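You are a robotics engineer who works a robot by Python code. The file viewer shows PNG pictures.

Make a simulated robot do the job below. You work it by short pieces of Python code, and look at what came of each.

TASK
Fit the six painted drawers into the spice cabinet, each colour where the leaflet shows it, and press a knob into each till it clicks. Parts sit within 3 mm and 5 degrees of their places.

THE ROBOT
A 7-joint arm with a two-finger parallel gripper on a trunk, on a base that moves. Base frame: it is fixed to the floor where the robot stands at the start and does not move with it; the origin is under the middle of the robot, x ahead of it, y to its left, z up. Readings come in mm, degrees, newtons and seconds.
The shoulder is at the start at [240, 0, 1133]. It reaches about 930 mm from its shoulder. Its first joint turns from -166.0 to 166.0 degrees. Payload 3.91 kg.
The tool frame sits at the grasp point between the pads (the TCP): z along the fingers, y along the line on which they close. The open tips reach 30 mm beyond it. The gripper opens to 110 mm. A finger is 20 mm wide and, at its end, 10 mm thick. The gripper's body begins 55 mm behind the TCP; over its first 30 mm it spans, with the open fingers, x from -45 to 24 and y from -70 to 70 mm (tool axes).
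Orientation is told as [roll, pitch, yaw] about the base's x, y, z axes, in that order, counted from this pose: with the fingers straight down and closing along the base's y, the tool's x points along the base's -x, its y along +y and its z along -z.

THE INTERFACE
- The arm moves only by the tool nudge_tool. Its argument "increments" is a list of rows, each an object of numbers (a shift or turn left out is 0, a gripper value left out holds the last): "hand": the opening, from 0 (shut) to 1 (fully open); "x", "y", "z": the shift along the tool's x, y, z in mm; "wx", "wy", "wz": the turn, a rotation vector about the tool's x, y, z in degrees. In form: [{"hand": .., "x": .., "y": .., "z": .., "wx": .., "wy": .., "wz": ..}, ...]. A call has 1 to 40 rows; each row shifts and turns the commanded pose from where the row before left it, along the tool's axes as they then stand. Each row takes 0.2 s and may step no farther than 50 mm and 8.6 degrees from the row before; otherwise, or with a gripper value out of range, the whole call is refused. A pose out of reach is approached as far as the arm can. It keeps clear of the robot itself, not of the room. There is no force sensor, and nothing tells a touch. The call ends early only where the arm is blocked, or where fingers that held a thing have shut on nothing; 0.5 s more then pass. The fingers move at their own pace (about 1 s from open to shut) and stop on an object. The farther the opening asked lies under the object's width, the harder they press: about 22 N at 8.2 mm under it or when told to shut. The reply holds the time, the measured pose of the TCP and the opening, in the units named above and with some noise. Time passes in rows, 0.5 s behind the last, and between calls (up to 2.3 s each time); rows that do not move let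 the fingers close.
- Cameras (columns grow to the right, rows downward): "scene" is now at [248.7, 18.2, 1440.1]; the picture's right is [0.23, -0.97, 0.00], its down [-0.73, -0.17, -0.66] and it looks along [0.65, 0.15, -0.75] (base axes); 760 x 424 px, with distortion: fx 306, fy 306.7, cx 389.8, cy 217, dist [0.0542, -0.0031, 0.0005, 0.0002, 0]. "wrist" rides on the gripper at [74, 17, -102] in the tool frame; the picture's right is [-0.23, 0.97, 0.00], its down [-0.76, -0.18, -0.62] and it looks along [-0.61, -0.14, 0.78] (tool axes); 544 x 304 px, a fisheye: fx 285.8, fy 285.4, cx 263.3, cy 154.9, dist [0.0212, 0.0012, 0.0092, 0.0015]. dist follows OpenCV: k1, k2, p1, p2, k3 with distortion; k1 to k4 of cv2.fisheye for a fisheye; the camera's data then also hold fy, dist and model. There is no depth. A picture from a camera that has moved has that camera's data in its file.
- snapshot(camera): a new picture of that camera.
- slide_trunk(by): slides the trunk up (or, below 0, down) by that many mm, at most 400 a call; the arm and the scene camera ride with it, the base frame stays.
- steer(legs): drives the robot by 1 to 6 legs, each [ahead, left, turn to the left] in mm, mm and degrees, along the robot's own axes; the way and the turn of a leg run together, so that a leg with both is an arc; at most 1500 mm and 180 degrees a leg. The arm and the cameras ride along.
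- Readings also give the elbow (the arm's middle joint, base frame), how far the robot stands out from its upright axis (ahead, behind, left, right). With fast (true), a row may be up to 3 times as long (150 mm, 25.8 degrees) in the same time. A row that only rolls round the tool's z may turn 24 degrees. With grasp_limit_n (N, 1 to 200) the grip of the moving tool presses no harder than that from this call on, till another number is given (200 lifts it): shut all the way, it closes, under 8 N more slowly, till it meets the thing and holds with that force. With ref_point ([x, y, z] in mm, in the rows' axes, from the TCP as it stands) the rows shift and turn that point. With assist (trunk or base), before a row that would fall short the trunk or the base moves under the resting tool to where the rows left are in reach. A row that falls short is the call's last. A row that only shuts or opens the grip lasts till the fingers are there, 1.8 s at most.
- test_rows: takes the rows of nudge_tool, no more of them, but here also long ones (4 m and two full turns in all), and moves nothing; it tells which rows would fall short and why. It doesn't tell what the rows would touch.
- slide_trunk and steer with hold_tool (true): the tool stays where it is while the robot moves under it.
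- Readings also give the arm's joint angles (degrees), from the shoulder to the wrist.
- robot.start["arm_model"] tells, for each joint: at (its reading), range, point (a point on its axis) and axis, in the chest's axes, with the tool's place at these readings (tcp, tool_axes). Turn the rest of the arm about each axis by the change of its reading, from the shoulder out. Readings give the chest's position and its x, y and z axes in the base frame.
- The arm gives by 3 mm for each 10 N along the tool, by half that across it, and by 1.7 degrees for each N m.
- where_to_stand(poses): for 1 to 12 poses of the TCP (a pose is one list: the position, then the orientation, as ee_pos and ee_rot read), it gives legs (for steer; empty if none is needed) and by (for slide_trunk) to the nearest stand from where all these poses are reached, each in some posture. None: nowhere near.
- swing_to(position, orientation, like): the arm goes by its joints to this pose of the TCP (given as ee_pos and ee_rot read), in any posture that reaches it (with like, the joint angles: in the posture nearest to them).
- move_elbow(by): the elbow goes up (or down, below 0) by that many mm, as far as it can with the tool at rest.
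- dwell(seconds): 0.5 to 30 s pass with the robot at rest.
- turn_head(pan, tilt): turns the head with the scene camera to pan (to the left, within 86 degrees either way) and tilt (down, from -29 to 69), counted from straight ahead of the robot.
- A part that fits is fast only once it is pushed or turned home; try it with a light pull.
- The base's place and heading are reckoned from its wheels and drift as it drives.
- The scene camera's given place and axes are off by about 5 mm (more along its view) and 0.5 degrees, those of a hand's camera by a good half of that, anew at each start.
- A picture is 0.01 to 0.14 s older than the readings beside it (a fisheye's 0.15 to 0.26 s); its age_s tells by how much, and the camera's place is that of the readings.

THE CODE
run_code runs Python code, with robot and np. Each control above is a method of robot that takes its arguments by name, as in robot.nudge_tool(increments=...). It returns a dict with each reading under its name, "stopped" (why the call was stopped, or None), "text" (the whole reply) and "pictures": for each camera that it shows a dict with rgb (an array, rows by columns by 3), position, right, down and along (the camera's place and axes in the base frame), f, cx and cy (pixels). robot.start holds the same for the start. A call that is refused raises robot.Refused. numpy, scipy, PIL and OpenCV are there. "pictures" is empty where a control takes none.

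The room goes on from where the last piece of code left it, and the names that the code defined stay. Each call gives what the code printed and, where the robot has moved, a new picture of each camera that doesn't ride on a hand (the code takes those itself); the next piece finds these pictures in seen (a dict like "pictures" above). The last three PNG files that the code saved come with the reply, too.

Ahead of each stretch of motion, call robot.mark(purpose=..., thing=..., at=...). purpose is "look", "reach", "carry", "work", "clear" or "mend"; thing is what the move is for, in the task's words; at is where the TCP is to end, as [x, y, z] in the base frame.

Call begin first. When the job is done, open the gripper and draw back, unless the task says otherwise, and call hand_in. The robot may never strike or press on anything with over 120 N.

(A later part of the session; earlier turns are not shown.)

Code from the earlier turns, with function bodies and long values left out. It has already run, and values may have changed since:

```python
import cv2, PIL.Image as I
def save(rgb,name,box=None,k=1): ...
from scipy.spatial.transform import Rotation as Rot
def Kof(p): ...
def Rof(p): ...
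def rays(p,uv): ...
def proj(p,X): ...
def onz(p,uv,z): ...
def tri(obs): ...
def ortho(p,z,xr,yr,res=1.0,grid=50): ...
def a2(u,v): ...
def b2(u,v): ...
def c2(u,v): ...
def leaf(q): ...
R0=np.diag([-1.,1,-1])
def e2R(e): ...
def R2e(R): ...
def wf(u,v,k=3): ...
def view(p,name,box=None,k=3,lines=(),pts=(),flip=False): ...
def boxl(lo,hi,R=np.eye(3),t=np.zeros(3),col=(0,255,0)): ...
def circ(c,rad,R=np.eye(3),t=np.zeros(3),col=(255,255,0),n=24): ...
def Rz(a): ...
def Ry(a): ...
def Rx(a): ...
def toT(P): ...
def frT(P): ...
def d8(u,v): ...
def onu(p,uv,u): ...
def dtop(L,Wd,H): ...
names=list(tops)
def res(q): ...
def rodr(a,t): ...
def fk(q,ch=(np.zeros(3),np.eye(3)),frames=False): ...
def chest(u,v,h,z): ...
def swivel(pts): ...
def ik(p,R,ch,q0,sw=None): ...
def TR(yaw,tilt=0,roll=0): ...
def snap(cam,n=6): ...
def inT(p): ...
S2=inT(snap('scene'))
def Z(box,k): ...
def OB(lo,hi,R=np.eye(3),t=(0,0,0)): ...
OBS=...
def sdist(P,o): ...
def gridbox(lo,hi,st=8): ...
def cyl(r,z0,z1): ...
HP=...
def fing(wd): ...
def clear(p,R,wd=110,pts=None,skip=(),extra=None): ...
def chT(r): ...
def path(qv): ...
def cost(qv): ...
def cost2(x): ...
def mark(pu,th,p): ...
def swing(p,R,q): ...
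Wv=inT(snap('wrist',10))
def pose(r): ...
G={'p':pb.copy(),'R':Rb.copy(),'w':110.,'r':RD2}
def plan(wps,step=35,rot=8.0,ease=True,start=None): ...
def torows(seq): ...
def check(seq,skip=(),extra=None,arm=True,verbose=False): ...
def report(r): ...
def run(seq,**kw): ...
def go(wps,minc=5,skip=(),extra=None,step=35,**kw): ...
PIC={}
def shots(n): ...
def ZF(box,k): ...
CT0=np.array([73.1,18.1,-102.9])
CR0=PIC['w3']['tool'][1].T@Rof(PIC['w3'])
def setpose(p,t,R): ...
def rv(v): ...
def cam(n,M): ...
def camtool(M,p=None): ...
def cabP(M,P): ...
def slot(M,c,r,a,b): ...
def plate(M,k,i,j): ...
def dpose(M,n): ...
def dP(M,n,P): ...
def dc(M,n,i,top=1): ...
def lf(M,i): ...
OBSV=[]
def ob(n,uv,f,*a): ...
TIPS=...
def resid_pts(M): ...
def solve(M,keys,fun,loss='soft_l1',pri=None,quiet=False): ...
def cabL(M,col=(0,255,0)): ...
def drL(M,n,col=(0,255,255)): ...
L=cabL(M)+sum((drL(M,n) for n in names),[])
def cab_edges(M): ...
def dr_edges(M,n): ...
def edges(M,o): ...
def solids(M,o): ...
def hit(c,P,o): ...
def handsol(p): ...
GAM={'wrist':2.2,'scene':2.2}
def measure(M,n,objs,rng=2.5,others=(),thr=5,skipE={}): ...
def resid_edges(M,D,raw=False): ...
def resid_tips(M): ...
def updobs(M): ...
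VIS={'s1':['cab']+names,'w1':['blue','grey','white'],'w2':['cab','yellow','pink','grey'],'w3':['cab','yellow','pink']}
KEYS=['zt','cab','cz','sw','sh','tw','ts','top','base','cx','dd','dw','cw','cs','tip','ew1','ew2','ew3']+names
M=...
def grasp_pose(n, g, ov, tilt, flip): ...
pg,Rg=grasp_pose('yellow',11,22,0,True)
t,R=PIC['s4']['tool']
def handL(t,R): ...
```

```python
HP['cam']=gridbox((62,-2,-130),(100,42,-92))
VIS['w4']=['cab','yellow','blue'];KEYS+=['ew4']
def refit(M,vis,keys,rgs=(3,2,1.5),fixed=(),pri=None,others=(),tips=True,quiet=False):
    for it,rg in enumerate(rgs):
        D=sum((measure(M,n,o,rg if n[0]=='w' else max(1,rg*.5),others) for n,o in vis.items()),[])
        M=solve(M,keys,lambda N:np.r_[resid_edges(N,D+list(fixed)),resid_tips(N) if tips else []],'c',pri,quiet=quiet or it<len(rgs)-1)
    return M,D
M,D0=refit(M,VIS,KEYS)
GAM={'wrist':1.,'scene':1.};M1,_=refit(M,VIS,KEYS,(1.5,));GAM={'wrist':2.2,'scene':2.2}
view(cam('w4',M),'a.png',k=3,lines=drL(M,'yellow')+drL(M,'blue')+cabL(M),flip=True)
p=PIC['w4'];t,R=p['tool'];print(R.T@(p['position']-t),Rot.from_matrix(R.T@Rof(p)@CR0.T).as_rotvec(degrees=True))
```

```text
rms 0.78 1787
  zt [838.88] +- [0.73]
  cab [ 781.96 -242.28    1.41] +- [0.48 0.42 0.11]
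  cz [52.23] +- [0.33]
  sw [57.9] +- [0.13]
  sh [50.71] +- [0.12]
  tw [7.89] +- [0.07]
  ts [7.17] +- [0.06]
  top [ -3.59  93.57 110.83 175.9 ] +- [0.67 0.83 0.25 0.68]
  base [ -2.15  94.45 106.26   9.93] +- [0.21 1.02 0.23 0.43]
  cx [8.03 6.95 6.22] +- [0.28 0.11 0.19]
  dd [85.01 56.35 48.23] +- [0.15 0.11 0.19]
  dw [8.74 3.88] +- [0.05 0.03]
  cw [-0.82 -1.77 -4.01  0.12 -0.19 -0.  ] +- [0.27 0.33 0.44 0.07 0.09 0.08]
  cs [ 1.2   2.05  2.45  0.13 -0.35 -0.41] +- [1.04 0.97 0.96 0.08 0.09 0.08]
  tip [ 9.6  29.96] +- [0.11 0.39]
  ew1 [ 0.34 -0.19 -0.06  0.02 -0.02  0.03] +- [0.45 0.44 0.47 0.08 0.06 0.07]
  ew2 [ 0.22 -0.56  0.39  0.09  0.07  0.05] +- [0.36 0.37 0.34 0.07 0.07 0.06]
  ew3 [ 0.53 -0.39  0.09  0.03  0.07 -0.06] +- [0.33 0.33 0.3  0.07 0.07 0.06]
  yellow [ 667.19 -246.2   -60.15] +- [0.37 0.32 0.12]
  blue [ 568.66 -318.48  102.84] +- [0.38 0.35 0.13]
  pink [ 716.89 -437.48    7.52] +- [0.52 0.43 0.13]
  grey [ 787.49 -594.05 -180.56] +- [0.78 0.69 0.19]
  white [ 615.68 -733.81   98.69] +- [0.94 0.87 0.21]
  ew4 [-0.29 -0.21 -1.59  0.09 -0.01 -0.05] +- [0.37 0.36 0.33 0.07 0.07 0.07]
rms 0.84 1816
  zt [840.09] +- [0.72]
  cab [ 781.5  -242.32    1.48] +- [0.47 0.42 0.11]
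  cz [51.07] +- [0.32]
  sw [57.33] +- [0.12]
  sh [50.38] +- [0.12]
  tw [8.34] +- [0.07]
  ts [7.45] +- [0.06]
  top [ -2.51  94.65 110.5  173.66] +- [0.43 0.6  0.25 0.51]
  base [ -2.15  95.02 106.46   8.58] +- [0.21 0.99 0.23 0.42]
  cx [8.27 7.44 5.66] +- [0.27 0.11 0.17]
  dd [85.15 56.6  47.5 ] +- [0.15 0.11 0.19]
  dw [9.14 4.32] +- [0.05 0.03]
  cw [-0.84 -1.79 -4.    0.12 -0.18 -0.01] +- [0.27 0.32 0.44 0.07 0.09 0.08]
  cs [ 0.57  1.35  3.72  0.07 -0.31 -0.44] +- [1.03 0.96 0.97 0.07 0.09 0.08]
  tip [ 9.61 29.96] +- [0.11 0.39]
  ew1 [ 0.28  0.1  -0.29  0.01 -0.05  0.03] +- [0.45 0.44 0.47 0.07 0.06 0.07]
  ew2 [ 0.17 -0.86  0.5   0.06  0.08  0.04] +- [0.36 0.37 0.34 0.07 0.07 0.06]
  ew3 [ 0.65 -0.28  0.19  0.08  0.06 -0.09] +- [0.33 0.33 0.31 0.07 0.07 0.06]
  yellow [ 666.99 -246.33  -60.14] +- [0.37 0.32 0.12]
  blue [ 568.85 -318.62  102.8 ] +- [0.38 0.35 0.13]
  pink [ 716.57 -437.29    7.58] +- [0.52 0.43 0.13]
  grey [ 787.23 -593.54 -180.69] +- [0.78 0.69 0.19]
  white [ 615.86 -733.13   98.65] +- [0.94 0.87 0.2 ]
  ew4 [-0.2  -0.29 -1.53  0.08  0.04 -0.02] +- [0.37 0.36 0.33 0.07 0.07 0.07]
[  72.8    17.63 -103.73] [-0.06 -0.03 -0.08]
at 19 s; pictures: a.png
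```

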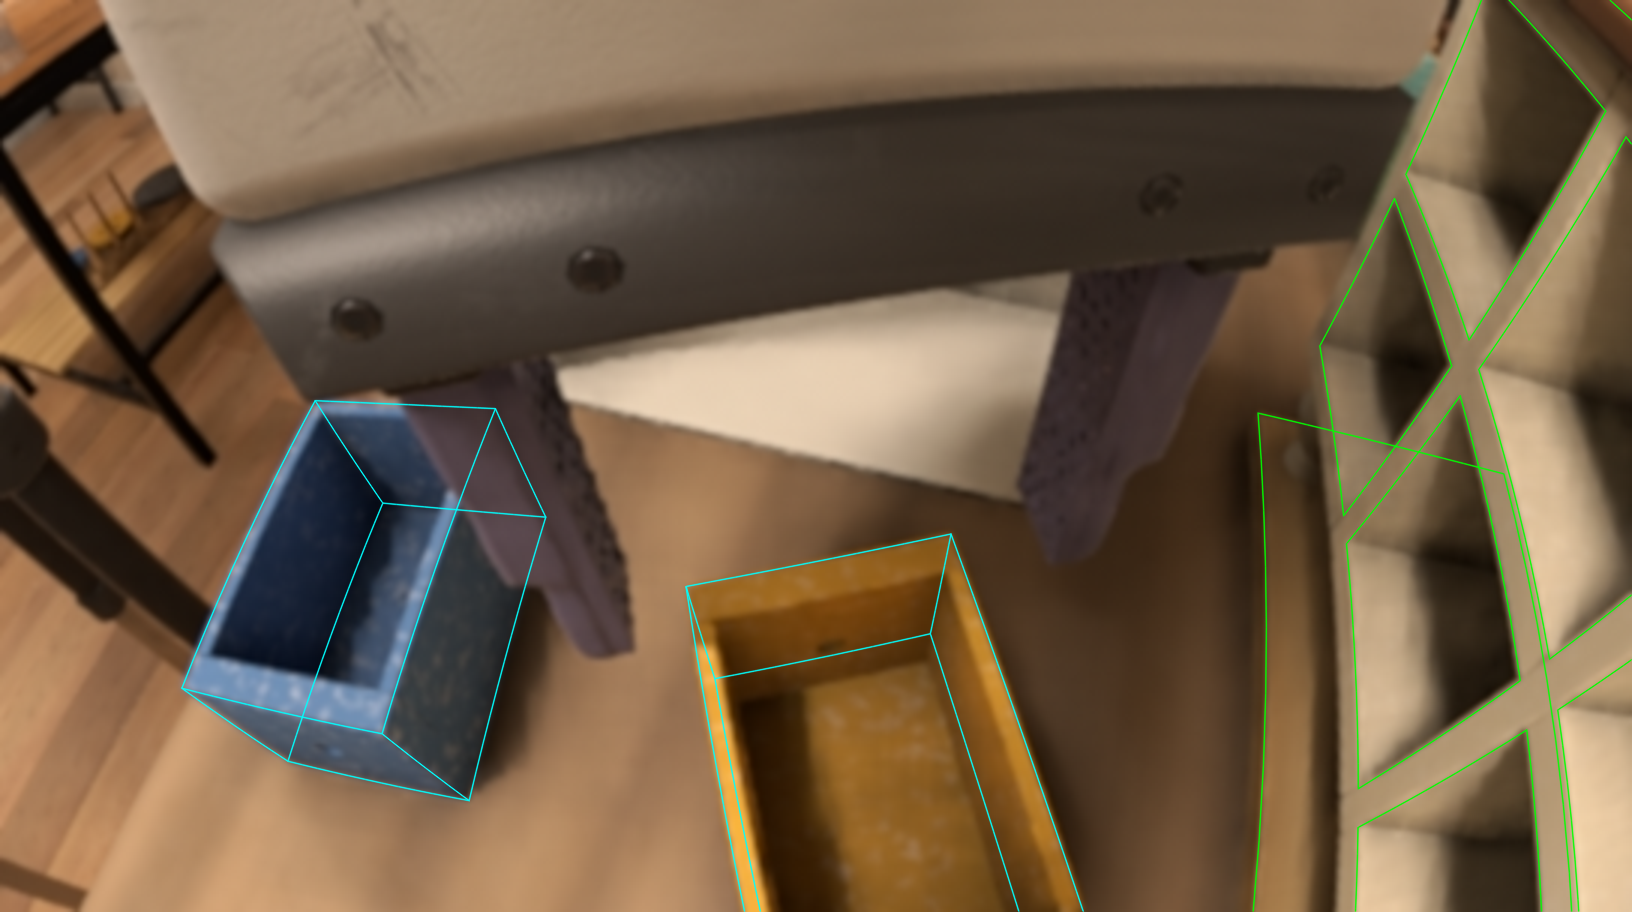

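```python
shots('4b');print(PIC['w4b']['position']-PIC['w4']['position'],PIC['w4b']['age_s'],PIC['s4b']['position']-PIC['s4']['position'],PIC['s4']['position']-PIC['s1']['position'])
N,_=refit(M,{'w4b':['cab','yellow','blue']},['ew4b'],tips=False,pri={'ew4b':(np.zeros(6),np.array([3,3,3,1,1,1.]))})
def toolfromcam(n,M):
    c=cam(n,M);ct=camtool(M);R=Rof(c)@Rof(ct).T;return c['position']-R@ct['position'],R
for n in('w2','w3','w4','w4b'):
    t,R=toolfromcam(n,N);p=PIC[n];tf,Rf,_=fk(np.array(p['r']['joint angles']),chT(p['r']))
    print(n,'vis-cmd',t-p['cmd'][0],Rot.from_matrix(R@p['cmd'][1].T).as_rotvec(degrees=True),'read-cmd',p['tool'][0]-p['cmd'][0],Rot.from_matrix(p['tool'][1]@p['cmd'][1].T).as_rotvec(degrees=True),'fk-cmd',tf-p['cmd'][0])
```

```text
[0. 0. 0.] 0.182 [0. 0. 0.] [ 0.   0.  -0.1]
rms 0.9 367
  ew4b [-0.46 -0.54 -1.69 -0.01  0.03 -0.02] +- [0.08 0.09 0.03 0.03 0.02 0.02]
w2 vis-cmd [-0.34  0.12 -0.02] [ 0.06 -0.06  0.11] read-cmd [ 0.09 -0.66  1.  ] [-0.   -0.22  0.08] fk-cmd [ 0.17  0.4  -1.08]
w3 vis-cmd [-0.16  0.36 -0.32] [-0.18  0.27 -0.11] read-cmd [ 0.32 -0.18  0.1 ] [-0.17  0.25 -0.2 ] fk-cmd [0.88 0.39 0.  ]
w4 vis-cmd [0.57 0.26 0.98] [ 0.01  0.04 -0.02] read-cmd [-0.16  0.98 -0.84] [ 0.09  0.05 -0.13] fk-cmd [0.36 0.41 0.21]
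w4b vis-cmd [0.68 0.15 1.  ] [ 0.09  0.12 -0.01] read-cmd [-0.16  0.98 -0.84] [ 0.09  0.05 -0.13] fk-cmd [0.36 0.41 0.21]
at 19 s; pictures: none, as the robot has not moved
```

```python
def usecmd(n):
    p=PIC[n];t=.75*p['cmd'][0]+.25*p['tool'][0];R=Rot.from_matrix([p['cmd'][1],p['tool'][1]]).mean().as_matrix();PIC[n]=setpose(p,t+R@CT0,R@CR0)
for n in('w2','w3','w4'): usecmd(n)
M,D0=refit(M,VIS,KEYS,(2,1.5));updobs(M)
pg,Rg=grasp_pose('yellow',11,22,0,True);print(pg)
def grip(w,lim=None,extra=0):
    kw={} if lim is None else {'grasp_limit_n':lim}
    r=robot.nudge_tool(increments=[{'hand':w/110}]+[{}]*extra,**kw);G['w']=w;report(r);G['held']=r['grip_width'] if w==0 else 0;return r
go([(pg,Rg)],step=25);grip(0);shots('5');usecmd('w5')
view(cam('w5',M),'a.png',k=3,lines=drL(M,'yellow')+drL(M,'blue')+cabL(M),flip=True);
```

```text
rms 0.78 1820
  zt [839.08] +- [0.72]
  cab [ 781.54 -242.55    1.36] +- [0.46 0.41 0.11]
  cz [52.67] +- [0.32]
  sw [58.53] +- [0.13]
  sh [50.47] +- [0.12]
  tw [6.97] +- [0.07]
  ts [7.11] +- [0.06]
  top [ -3.39  93.83 110.71 175.63] +- [0.43 0.61 0.24 0.51]
  base [ -1.93  94.61 106.06  10.09] +- [0.19 1.01 0.22 0.41]
  cx [7.59 7.01 6.24] +- [0.27 0.11 0.17]
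  dd [84.9  56.3  48.05] +- [0.15 0.1  0.19]
  dw [8.73 3.88] +- [0.05 0.03]
  cw [-1.05 -1.91 -3.94  0.06 -0.14  0.02] +- [0.26 0.32 0.41 0.07 0.08 0.07]
  cs [ 1.39  3.24  3.36  0.22 -0.36 -0.4 ] +- [1.03 0.96 0.93 0.07 0.09 0.08]
  tip [ 9.59 29.92] +- [0.11 0.39]
  ew1 [ 0.17 -0.21 -0.07  0.04 -0.07  0.03] +- [0.45 0.44 0.47 0.07 0.06 0.07]
  ew2 [ 0.16 -0.65  0.24  0.06  0.05 -0.03] +- [0.35 0.37 0.34 0.07 0.07 0.06]
  ew3 [ 0.28 -0.38  0.09  0.12 -0.02 -0.05] +- [0.33 0.33 0.3  0.07 0.07 0.06]
  yellow [ 667.25 -246.54  -60.17] +- [0.36 0.32 0.12]
  blue [ 568.74 -318.73  102.84] +- [0.36 0.35 0.13]
  pink [ 716.92 -437.5     7.54] +- [0.51 0.43 0.13]
  grey [ 787.42 -593.84 -180.6 ] +- [0.76 0.68 0.19]
  white [ 615.65 -733.24   98.69] +- [0.91 0.86 0.2 ]
  ew4 [-0.55  0.12 -1.32 -0.04  0.02  0.  ] +- [0.36 0.36 0.32 0.07 0.07 0.07]
[ 672.72 -256.09  895.13]
3 rows; clearance [((16.7, 2), ('wj', 'leaf')), ((16.8, 2), ('fore', 'leaf')), ((25.1, 2), ('fing', 'table')), ((28.3, 0), ('bump', 'leaf')), ((30.3, 0), ('wr', 'leaf'))] q [ 37.  92. -96. 119.  89. -84. -38.]
stopped None | p [ 671.78 -255.39  895.7 ] err [-0.93  0.69  0.57] rot err [ 0.09  0.05 -0.23] w 76.0 q [37.0, 91.5, -95.9, 118.8, 88.5, -84.1, -37.7] elbow [ 588. -605. 1137.] chest z 1132.8
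stopped None | p [ 671.78 -255.39  895.4 ] err [-0.93  0.69  0.27] rot err [ 0.09  0.05 -0.23] w 55.8 q [37.0, 91.5, -95.9, 118.8, 88.5, -84.0, -37.6] elbow [ 588. -605. 1137.] chest z 1132.8
at 22 s; pictures: scene, a.png
```

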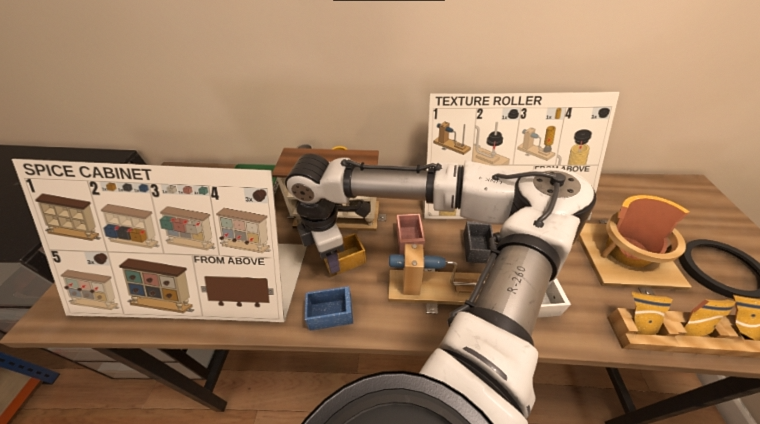

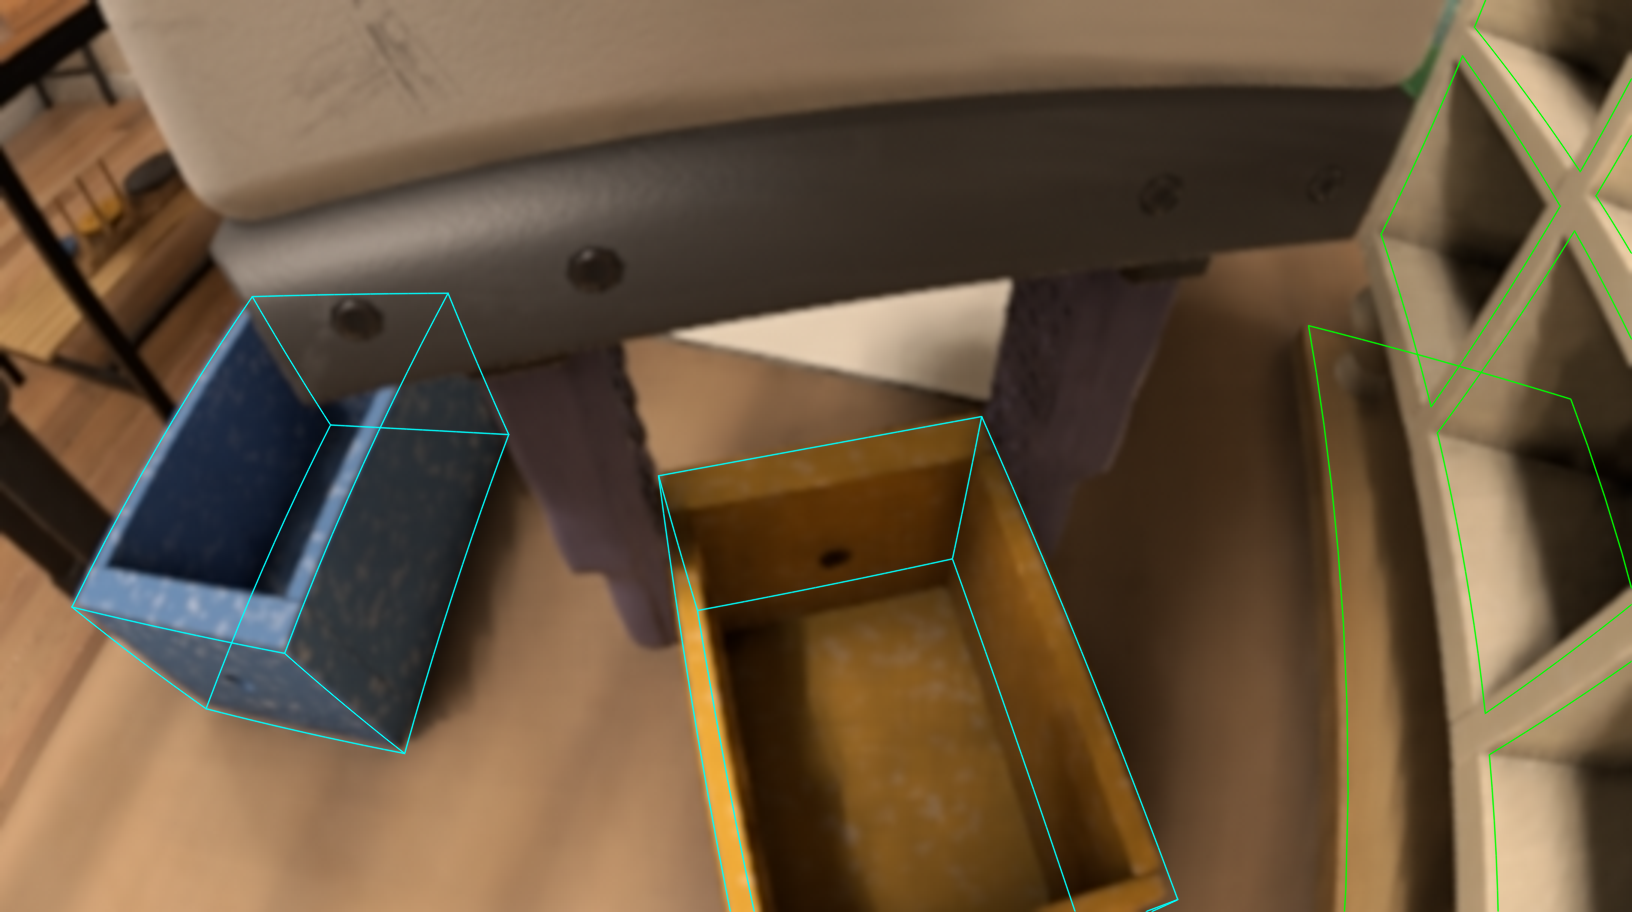

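```python
M['yellow2']=M['yellow'].copy();VIS['w5']=['cab','yellow2','blue'];KEYS+=['ew5','yellow2']
M,D0=refit(M,VIS,KEYS,(3,2,1.5));updobs(M)
def inhand(n,o,M):
    t,R=toolfromcam(n,M);d,S=dpose(M,o);return R.T@(d-t),R.T@S
H=inhand('w5','yellow2',M);d,S=dpose(M,'yellow2');print(H[0],Rot.from_matrix(H[1]@Rz(180)@R0).as_rotvec(degrees=True),G['R'].T@(d-G['p']))
for n in('w2','w3','w4','w5'):
    t,R=toolfromcam(n,M);p=PIC[n];print(n,'vis-cmd',t-p['cmd'][0],Rot.from_matrix(R@p['cmd'][1].T).as_rotvec(degrees=True))
```

```text
rms 0.82 2113
  zt [838.8] +- [0.65]
  cab [ 781.25 -242.52    1.41] +- [0.39 0.39 0.11]
  cz [52.48] +- [0.26]
  sw [57.88] +- [0.11]
  sh [50.54] +- [0.11]
  tw [7.86] +- [0.05]
  ts [7.17] +- [0.05]
  top [ -3.46  93.61 110.69 175.76] +- [0.42 0.6  0.23 0.48]
  base [ -2.1   94.39 106.1   10.13] +- [0.18 1.01 0.21 0.36]
  cx [7.92 7.1  6.28] +- [0.27 0.08 0.17]
  dd [84.92 56.27 48.24] +- [0.14 0.1  0.15]
  dw [8.71 3.84] +- [0.04 0.03]
  cw [-0.98 -1.85 -4.2   0.09 -0.14 -0.  ] +- [0.26 0.31 0.44 0.06 0.08 0.08]
  cs [ 1.41  2.85  2.96  0.16 -0.37 -0.42] +- [1.02 0.94 0.95 0.07 0.09 0.08]
  tip [ 9.64 29.91] +- [0.12 0.39]
  ew1 [ 0.16 -0.32 -0.12  0.07 -0.06  0.03] +- [0.43 0.44 0.47 0.07 0.06 0.07]
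  ew2 [ 0.2  -0.78  0.21  0.08  0.07 -0.01] +- [0.34 0.36 0.34 0.07 0.06 0.05]
  ew3 [ 0.5  -0.53  0.18  0.17 -0.03 -0.03] +- [0.31 0.32 0.28 0.07 0.06 0.05]
  yellow [ 666.74 -246.49  -60.15] +- [0.31 0.28 0.12]
  blue [ 568.32 -318.71  102.91] +- [0.34 0.32 0.12]
  pink [ 716.45 -437.5     7.55] +- [0.48 0.39 0.13]
  grey [ 787.03 -593.87 -180.55] +- [0.74 0.63 0.19]
  white [ 615.39 -733.51   98.72] +- [0.93 0.8  0.2 ]
  ew4 [-0.18  0.32 -0.78 -0.02  0.05 -0.02] +- [0.3  0.3  0.27 0.06 0.06 0.06]
  ew5 [-0.62 -0.29 -0.94 -0.01 -0.03 -0.  ] +- [0.31 0.31 0.29 0.07 0.06 0.06]
  yellow2 [ 667.53 -246.08  -60.47] +- [0.32 0.29 0.14]
[-11.88  -0.04  56.98] [-0.03  0.05  0.16] [-11.26  -0.48  56.33]
w2 vis-cmd [-0.51  0.12 -0.6 ] [ 0.01 -0.03  0.1 ]
w3 vis-cmd [-0.51  0.21 -0.76] [-0.19  0.26 -0.1 ]
w4 vis-cmd [0.08 0.08 0.63] [ 0.06  0.06 -0.02]
w5 vis-cmd [ 0.66 -0.39  0.64] [ 0.06  0.   -0.13]
at 22 s; pictures: none, as the robot has not moved
```

```python
def slotpose(c,r_,depth,dv=0,dz=1.1,pitch=0,yaw=0):
    # drawer pose with its back bottom edge 'depth' inside the face; pitch>0: back end lower
    Rc=Rz(M['cab'][2]);S=Rc@Rz(yaw)@Ry(pitch);return slot(M,c,r_,0,0)+Rc@[depth,dv,dz]-S@[M['dd'][0],0,0],S
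def toolfor(dp,H): R=dp[1]@H[1].T;return dp[0]-R@H[0],R
def heldpts(H): return gridbox((0,-28,0),(85,28,48))@H[1].T+H[0]
H=(np.array([-11.6,-0.15,56.4]),H[1])
p1,R1=toolfor(slotpose(-1,0,-5),H);print(p1)
mark('carry','yellow drawer',toolfor(slotpose(-1,0,44),H)[0])
go([(pg+[2,-8,22],Rg@Rz(-6)),(p1+[-16,10,-3],TR(165)),(p1,R1,None,12)],minc=3,extra=heldpts(H),skip=[('held','table')]);shots('6');usecmd('w6')
def setd(n,t,R): M[n]=np.r_[t,Rot.from_matrix(R).as_euler('xyz',degrees=True)]
def sethand(n,H): setd(n,G['p']+G['R']@H[0],G['R']@H[1])
sethand('h',H)
view(cam('w6',M),'a.png',k=2.5,lines=drL(M,'h')+cabL(M),flip=True);view(cam('s6',M),'b.png',(280,150,400,270),9,drL(M,'h')+cabL(M));view(cam('s6',M),'c.png',(280,150,400,270),9);
```

```text
[ 704.64 -310.31  948.77]
9 rows; clearance [((1.5, 8), ('held', 'cab')), ((20.3, 4), ('cam', 'cab')), ((23.5, 0), ('fore', 'leaf')), ((23.5, 0), ('wj', 'leaf')), ((35.6, 0), ('bump', 'leaf'))] q [  44.   95.  -90.  116.   95.  -88. -109.]
Traceback (most recent call last):
  File "code24", line 10, in <module>
    go([(pg+[2,-8,22],Rg@Rz(-6)),(p1+[-16,10,-3],TR(165)),(p1,R1,None,12)],minc=3,extra=heldpts(H),skip=[('held','table')]);shots('6');usecmd('w6')
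    ~~^^^^^^^^^^^^^^^^^^^^^^^^^^^^^^^^^^^^^^^^^^^^^^^^^^^^^^^^^^^^^^^^^^^^^^^^^^^^^^^^^^^^^^^^^^^^^^^^^^^^^^^^^^^^^^^^^^^^^
  File "code14", line 51, in go
    if minc is not None and check(seq,skip,extra)<minc: raise RuntimeError('clearance')
                                                        ^^^^^^^^^^^^^^^^^^^^^^^^^^^^^^^
RuntimeError: clearance
at 22 s; pictures: none, as the robot has not moved
```

```python
def updobs(M):
    l=M['leaf'];OBS['leaf']=OB((0,0,-3),(l[3],423,0),Rz(l[2])@Ry(-l[4]),lf(M,0));t=M['top'];R,o=Rz(M['cab'][2]),cabP(M,[0,0,0])
    OBS['cab']=OB((0,-103,0),(92,103,t[3]),R,o);OBS['lid']=OB((t[0],-t[2],t[3]-6.5),(t[1],t[2],t[3]),R,o)
updobs(M)
go([(pg+[2,-8,22],Rg@Rz(-6)),(p1+[-16,10,-3],TR(165)),(p1,R1,None,12)],minc=3,extra=heldpts(H),skip=[('held','table')]);shots('6');usecmd('w6')
def setd(n,t,R): M[n]=np.r_[t,Rot.from_matrix(R).as_euler('xyz',degrees=True)]
def sethand(n,H): setd(n,G['p']+G['R']@H[0],G['R']@H[1])
sethand('h',H)
view(cam('w6',M),'a.png',k=2.5,lines=drL(M,'h'),flip=True);view(cam('s6',M),'b.png',(280,150,400,270),9,drL(M,'h')+cabL(M));view(cam('s6',M),'c.png',(280,150,400,270),9);
```

```text
9 rows; clearance [((4.9, 8), ('held', 'cab')), ((20.3, 4), ('cam', 'lid')), ((21.4, 4), ('cam', 'cab')), ((23.5, 0), ('fore', 'leaf')), ((23.5, 0), ('wj', 'leaf'))] q [  44.   95.  -90.  116.   95.  -88. -109.]
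stopped None | p [ 704.18 -310.02  948.3 ] err [-0.45  0.3  -0.47] rot err [-0.12 -0.16 -0.07] w 55.8 q [44.2, 94.1, -89.4, 116.4, 93.7, -88.6, -109.2] elbow [ 562. -644. 1159.] chest z 1133.3
at 24 s; pictures: scene, a.png, b.png, c.png
```

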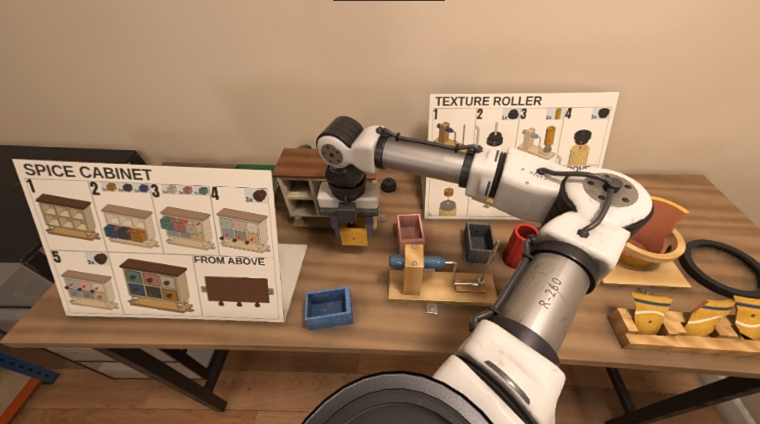

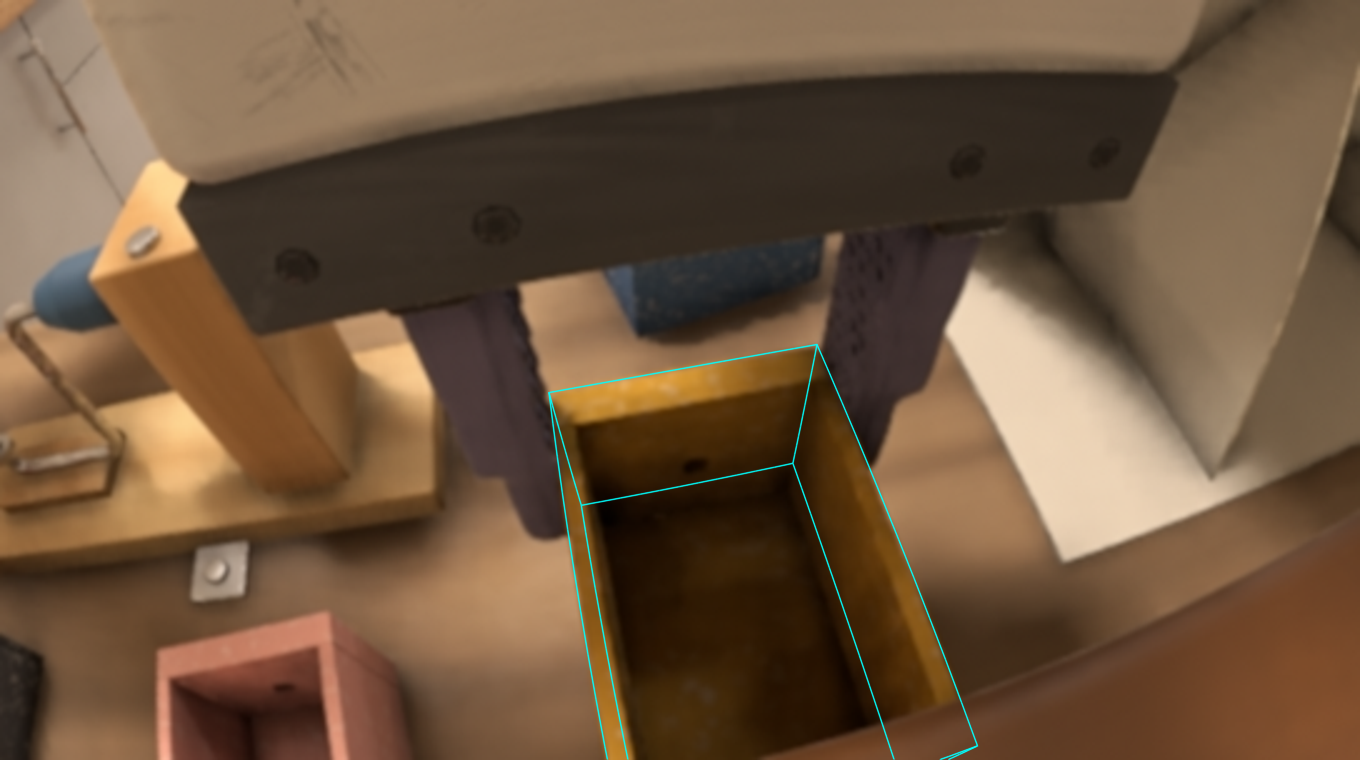

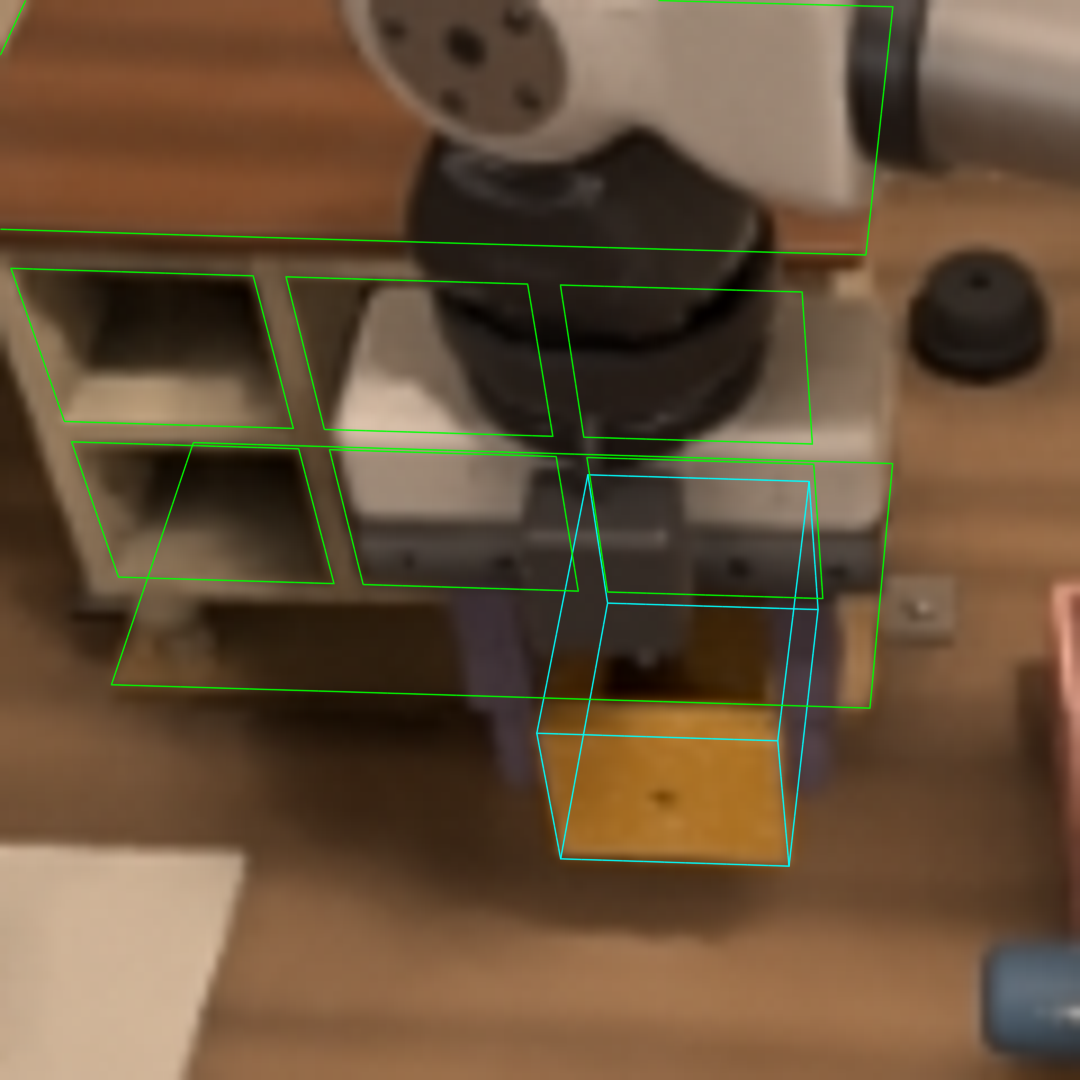

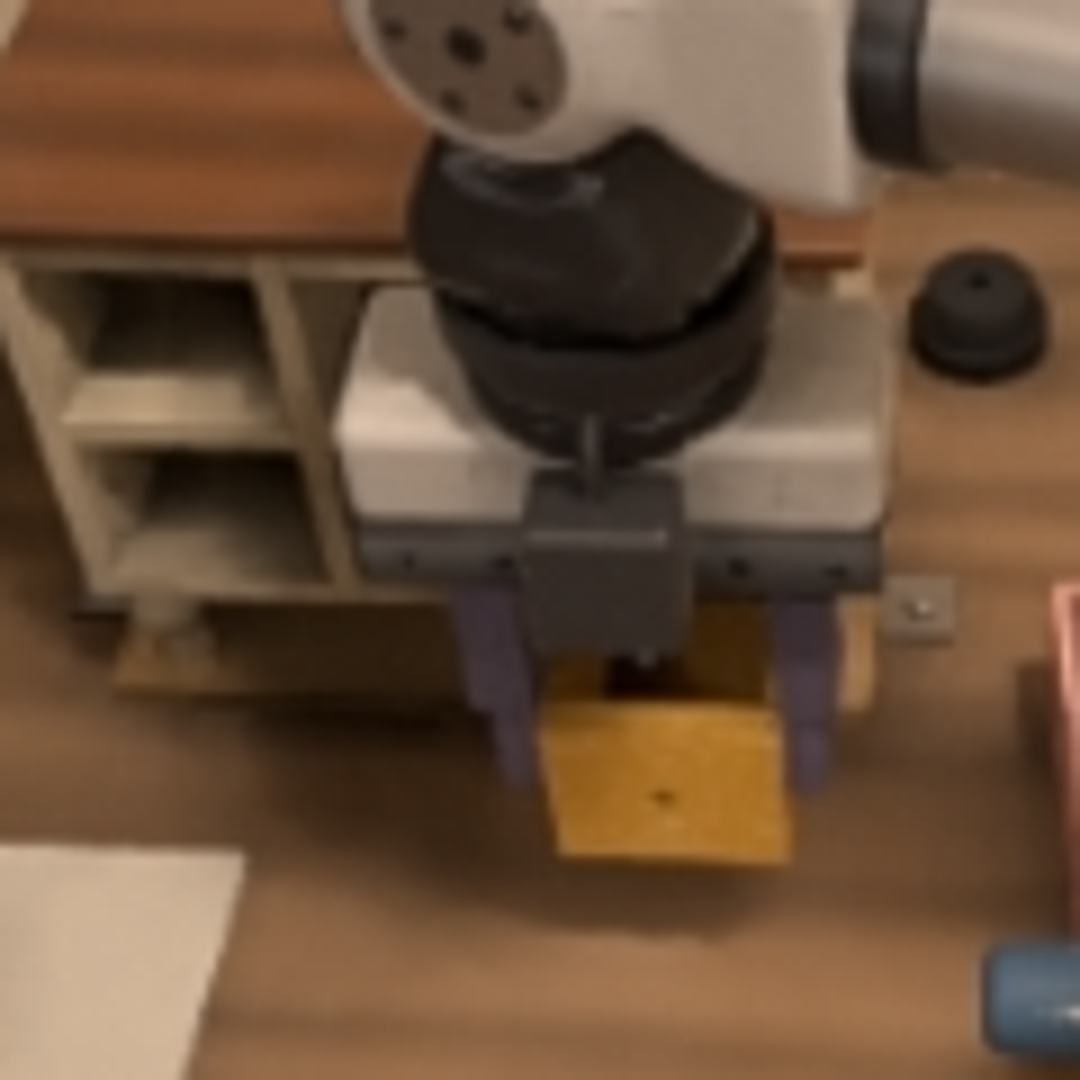

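```python
def fitheld(n,objs,others=(),sd=(1.5,1.5,1.5,1,2,1),rgs=(3,2,1.5)):
    m0=M['h'].copy()
    N,D=refit(M,{'w'+n:['h']+objs,'s'+n:['h','cab']},['h','ew'+n,'es'+n],rgs,tips=False,pri={'h':(m0,np.array(sd)),'ew'+n:(np.zeros(6),np.array([.8,.8,.8,.2,.2,.2])),'es'+n:(np.zeros(6),np.array([.5,.5,.5,.1,.1,.1]))},others=others,quiet=True)
    t,R=toolfromcam('w'+n,N);p=PIC['w'+n];Hn=inhand('w'+n,'h',N)
    print('dh',N['h']-m0,'tool vis-cmd',t-p['cmd'][0],Rot.from_matrix(R@p['cmd'][1].T).as_rotvec(degrees=True),'inhand',Hn[0],[(a,b,len(c)) for a,b,c in D]);return N
def relslot(N,o,c,r_):
    t,S=dpose(N,o);Rc=Rz(N['cab'][2]);s0=slot(N,c,r_,0,0);print(o,'back',Rc.T@(t+S@[85,0,0]-s0),'front',Rc.T@(t-s0),'rpy',Rot.from_matrix(Rc.T@S).as_euler('xyz',degrees=True))
N=fitheld('6',['pink','cab']);relslot(N,'h',-1,0)
t,S=dpose(N,'h');e=Rz(-1.4)@(t+S@[85,0,0]-slot(N,-1,0,0,0))
if abs(e[1])<.8 and .3<e[2]<2: go([toolfor(slotpose(-1,0,5),H)],minc=None,step=4)
```

```text
dh [ 1.37  0.43 -0.44  0.15 -0.69 -0.3 ] tool vis-cmd [1.2  0.21 0.35] [ 0.05 -0.3  -0.16] inhand [-11.73  -0.29  57.13] [('w6', 'h', 67), ('w6', 'pink', 56), ('w6', 'cab', 1), ('s6', 'h', 12), ('s6', 'cab', 50)]
h back [-3.55 -0.04  1.68] front [-88.54   0.39   0.66] rpy [ 0.15 -0.69 -0.3 ]
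stopped None | p [ 715.05 -310.97  947.7 ] err [ 0.41 -0.9  -1.07] rot err [-0.13 -0.06  0.03] w 55.8 q [43.5, 93.9, -89.4, 114.3, 93.8, -89.0, -110.5] elbow [ 562. -638. 1158.] chest z 1133.3
at 25 s; pictures: scene
```

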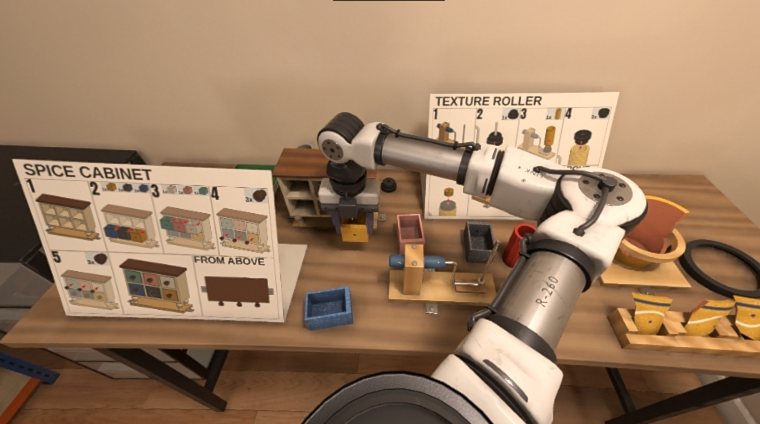

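```python
shots('7');usecmd('w7');sethand('h',H);N=fitheld('7',['pink']);relslot(N,'h',-1,0)
if np.linalg.norm(inhand('w7','h',N)[0]-H[0])<1.5:
    go([toolfor(slotpose(-1,0,42,dz=.6),H)],minc=None,step=12);shots('8');usecmd('w8');sethand('h',H)
    view(cam('w8',M),'a.png',k=2,lines=drL(M,'h'),flip=True);view(cam('s8',M),'b.png',(280,150,400,270),7,drL(M,'h'))
```

```text
dh [ 1.61  0.57 -0.65  0.2  -0.53 -0.4 ] tool vis-cmd [1.68 0.32 0.21] [-0.15 -0.16 -0.13] inhand [-11.83  -0.53  57.23] [('w7', 'h', 47), ('w7', 'pink', 50), ('s7', 'h', 13), ('s7', 'cab', 54)]
h back [ 6.7  -0.06  1.24] front [-78.29   0.53   0.45] rpy [ 0.2  -0.53 -0.4 ]
stopped None | p [ 751.48 -308.95  947.5 ] err [-0.15  0.21 -0.77] rot err [-0.03 -0.05  0.03] w 55.8 q [40.6, 94.1, -89.9, 106.8, 93.9, -88.9, -115.1] elbow [ 572. -623. 1156.] chest z 1131.2
at 27 s; pictures: scene, a.png, b.png
```

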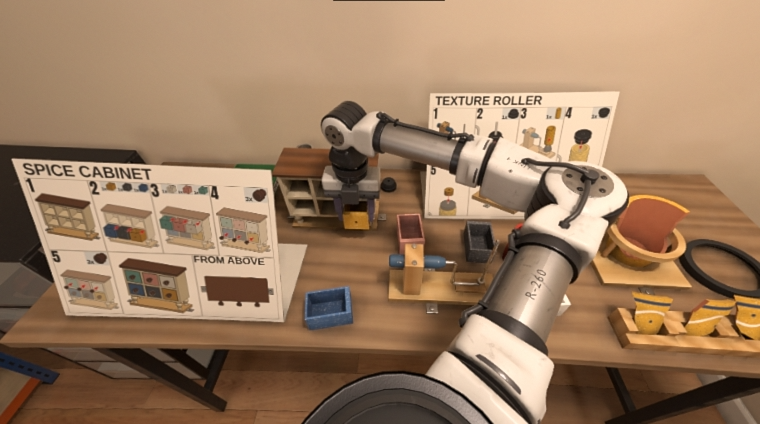

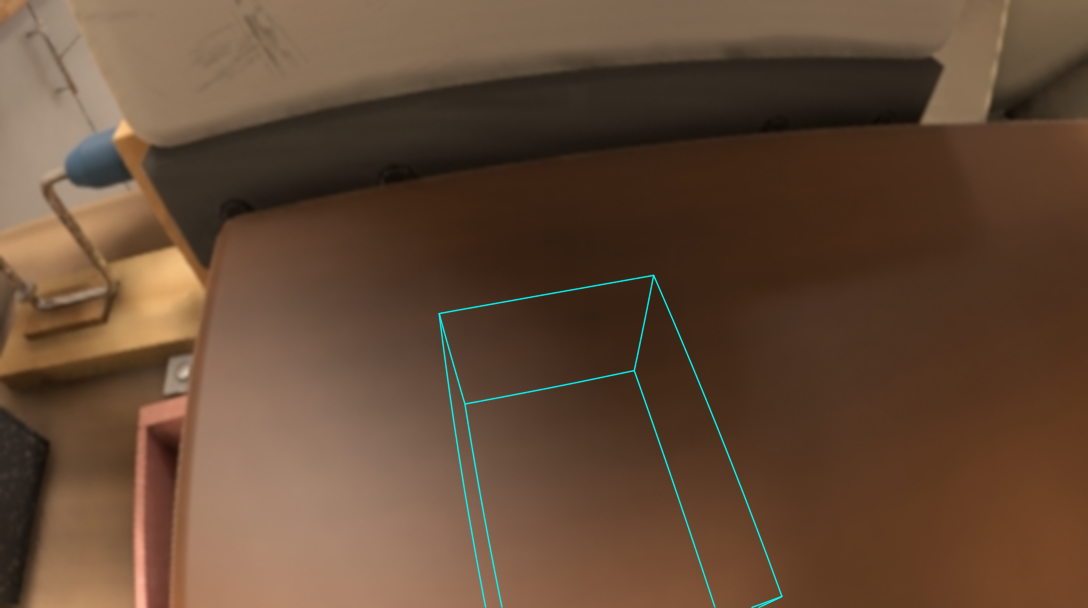

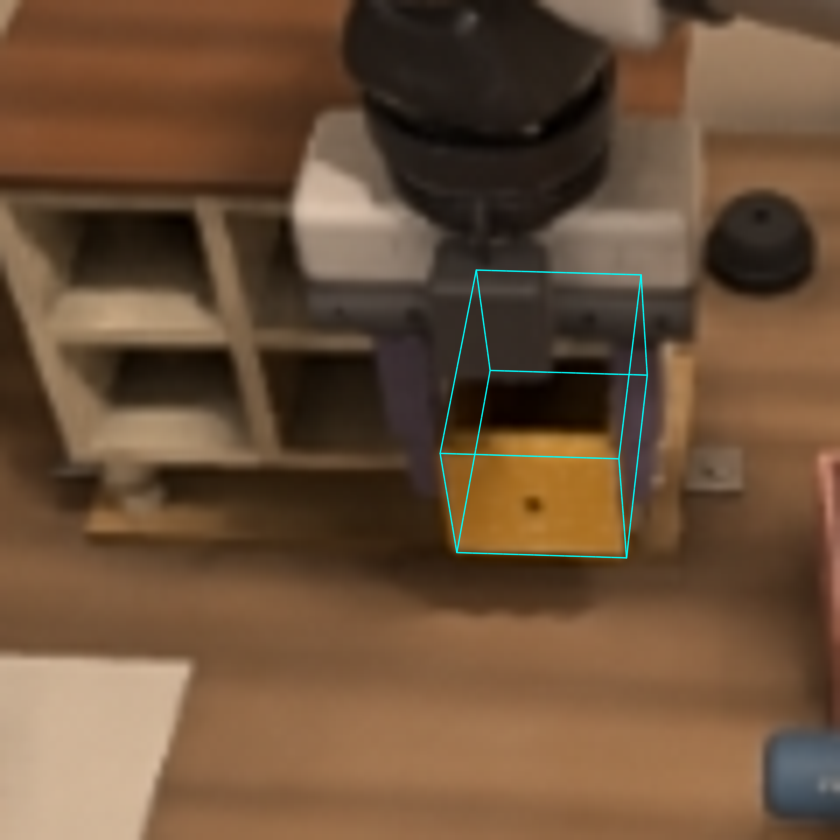

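```python
def tipverts(w): return np.array([[x,sy*y,z] for x in(-9.7,9.7) for sy in(-1,1) for y,z in((w/2,30),(w/2+6,30),(w/2+9.5,24))])
def pushpose(c,r_,out,R,w,dv=0,h=24):
    # leading edge of the finger tips 'out' mm before the cabinet face, h above the slot floor
    Rc=Rz(M['cab'][2]);V=tipverts(w)@(Rc.T@R).T;lead=V[V[:,0]>V[:,0].max()-.5].mean(0)
    return slot(M,c,r_,0,0)+Rc@(np.array([-out,dv,h])-lead),R
mark('work','yellow drawer',pushpose(-1,0,0,Rz(1.4)@Ry(-22)@Rz(180)@R0,16)[0])
grip(68);Rp=Rz(M['cab'][2])@Ry(-22)@Rz(180)@R0;Rh=Rz(M['cab'][2])@Ry(-10)@Rz(180)@R0
go([(*pushpose(-1,0,50,Rh,16),68,16),(*pushpose(-1,0,50,Rp,16,h=22),16),(*pushpose(-1,0,44,Rp,16,h=22),16,3),(*pushpose(-1,0,3,Rp,16,h=23.5),16,12)],minc=0)
shots('9');usecmd('w9');setd('yellow',*slotpose(-1,0,82,dz=0));view(cam('s9',M),'b.png',(280,150,400,270),7,drL(M,'yellow'));view(cam('w9',M),'a.png',k=2,flip=True);
```

```text
stopped None | p [ 751.62 -309.37  947.4 ] err [ 0.   -0.22 -0.87] rot err [-0.03 -0.05  0.03] w 67.9 q [40.7, 94.1, -89.9, 106.9, 93.9, -89.0, -115.2] elbow [ 577. -626. 1157.] chest z 1131.2
11 rows; clearance [((2.7, 10), ('fing', 'cab')), ((16.0, 0), ('body', 'lid')), ((19.1, 0), ('body', 'cab')), ((23.7, 4), ('body', 'post')), ((27.1, 0), ('cam', 'cab'))] q [  46.   93.  -92.  121.   70.  -81. -104.]
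stopped None | p [ 761.15 -309.75  936.7 ] err [ 1.5  -0.94 -2.26] rot err [0.18 0.1  0.16] w 15.3 q [45.5, 94.8, -93.3, 120.4, 71.2, -78.8, -103.6] elbow [ 557. -648. 1163.] chest z 1131.5
at 30 s; pictures: scene, b.png, a.png
```

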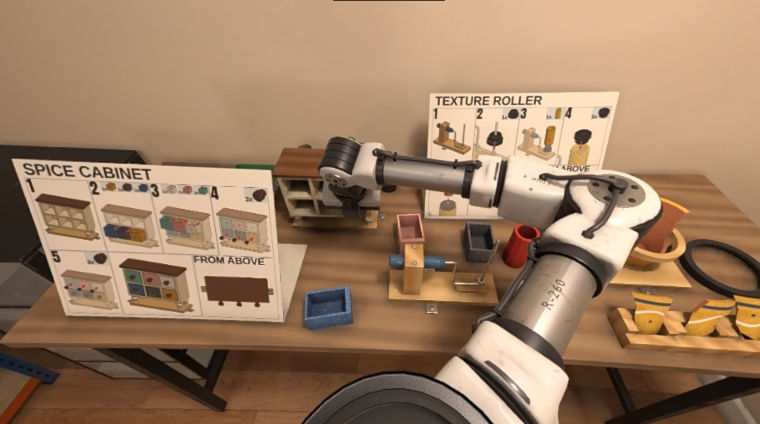

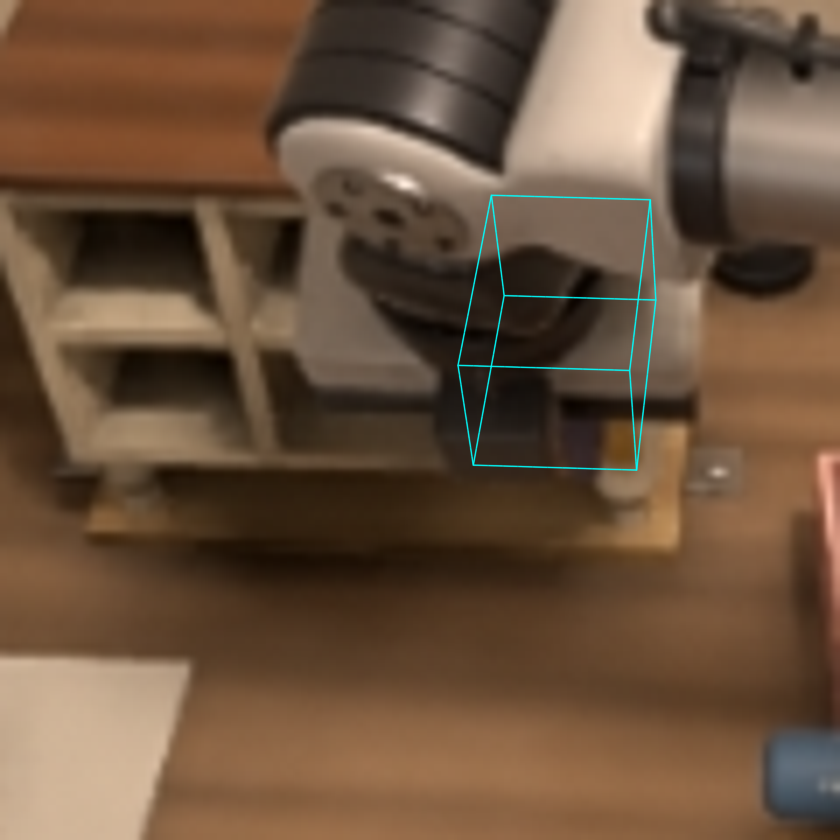

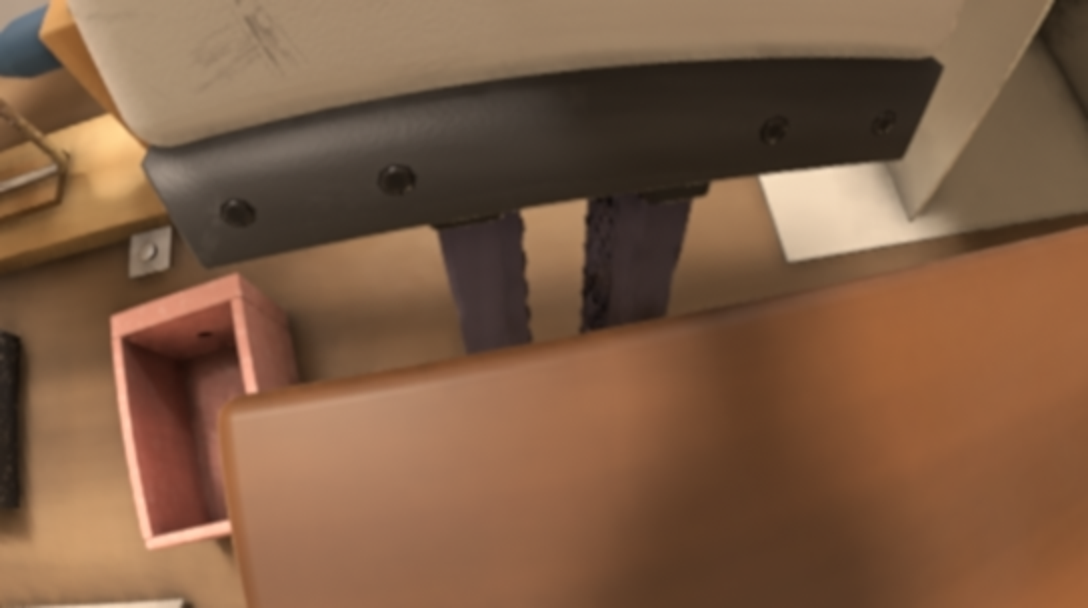

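```python
def fkerr(r,cmd=None):
    cmd=cmd or (G['p'],G['R']);t,R,_=fk(np.array(r['joint angles']),chT(r));return t-cmd[0],Rot.from_matrix(R@cmd[1].T).as_rotvec(degrees=True)
def report(r):
    G['r']=r;p,R=pose(r)
    print('stopped',r['stopped'],'| p',p.round(1),'err',(p-G['p']).round(1),Rot.from_matrix(R@G['R'].T).as_rotvec(degrees=True),'fk',*fkerr(r),'w',r['grip_width'],'q',np.round(r['joint angles']),'elbow',toT(r['elbow']).round(),'cz',r['chest position'][2])
for n in '56789': print(n,*fkerr(PIC['w'+n]['r'],PIC['w'+n]['cmd']))
go([pushpose(-1,0,-3,Rp,16,h=23.5)],minc=None,step=3);shots('10');usecmd('w10')
for n in('w9','w10'):
    N,_=refit(M,{n:['pink','cab']},['e'+n],(4,2),tips=False,pri={'e'+n:(np.zeros(6),np.array([2,2,2,.3,.3,.3]))},quiet=True);print(toolfromcam(n,N)[0]-PIC[n]['cmd'][0])
```

```text
5 [0.88 0.57 0.67] [ 0.11  0.01 -0.26]
6 [1.18 0.75 0.14] [ 0.01 -0.32 -0.02]
7 [1.09 0.02 0.17] [-0.08 -0.04 -0.12]
8 [ 0.69  0.87 -0.58] [-0.03 -0.11 -0.14]
9 [ 1.18 -0.13 -1.05] [0.16 0.13 0.12]
stopped None | p [ 763.9 -309.8  939.4] err [-1.8 -1.1  0.4] [0.09 0.3  0.13] fk [-2.16  0.82 -1.24] [0.13 0.37 0.16] w 15.4 q [  45.   95.  -93.  120.   72.  -79. -104.] elbow [ 557. -648. 1161.] cz 1131.5
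[1.17 0.65 0.73]
[0.03 0.86 1.24]
at 31 s; pictures: scene
```

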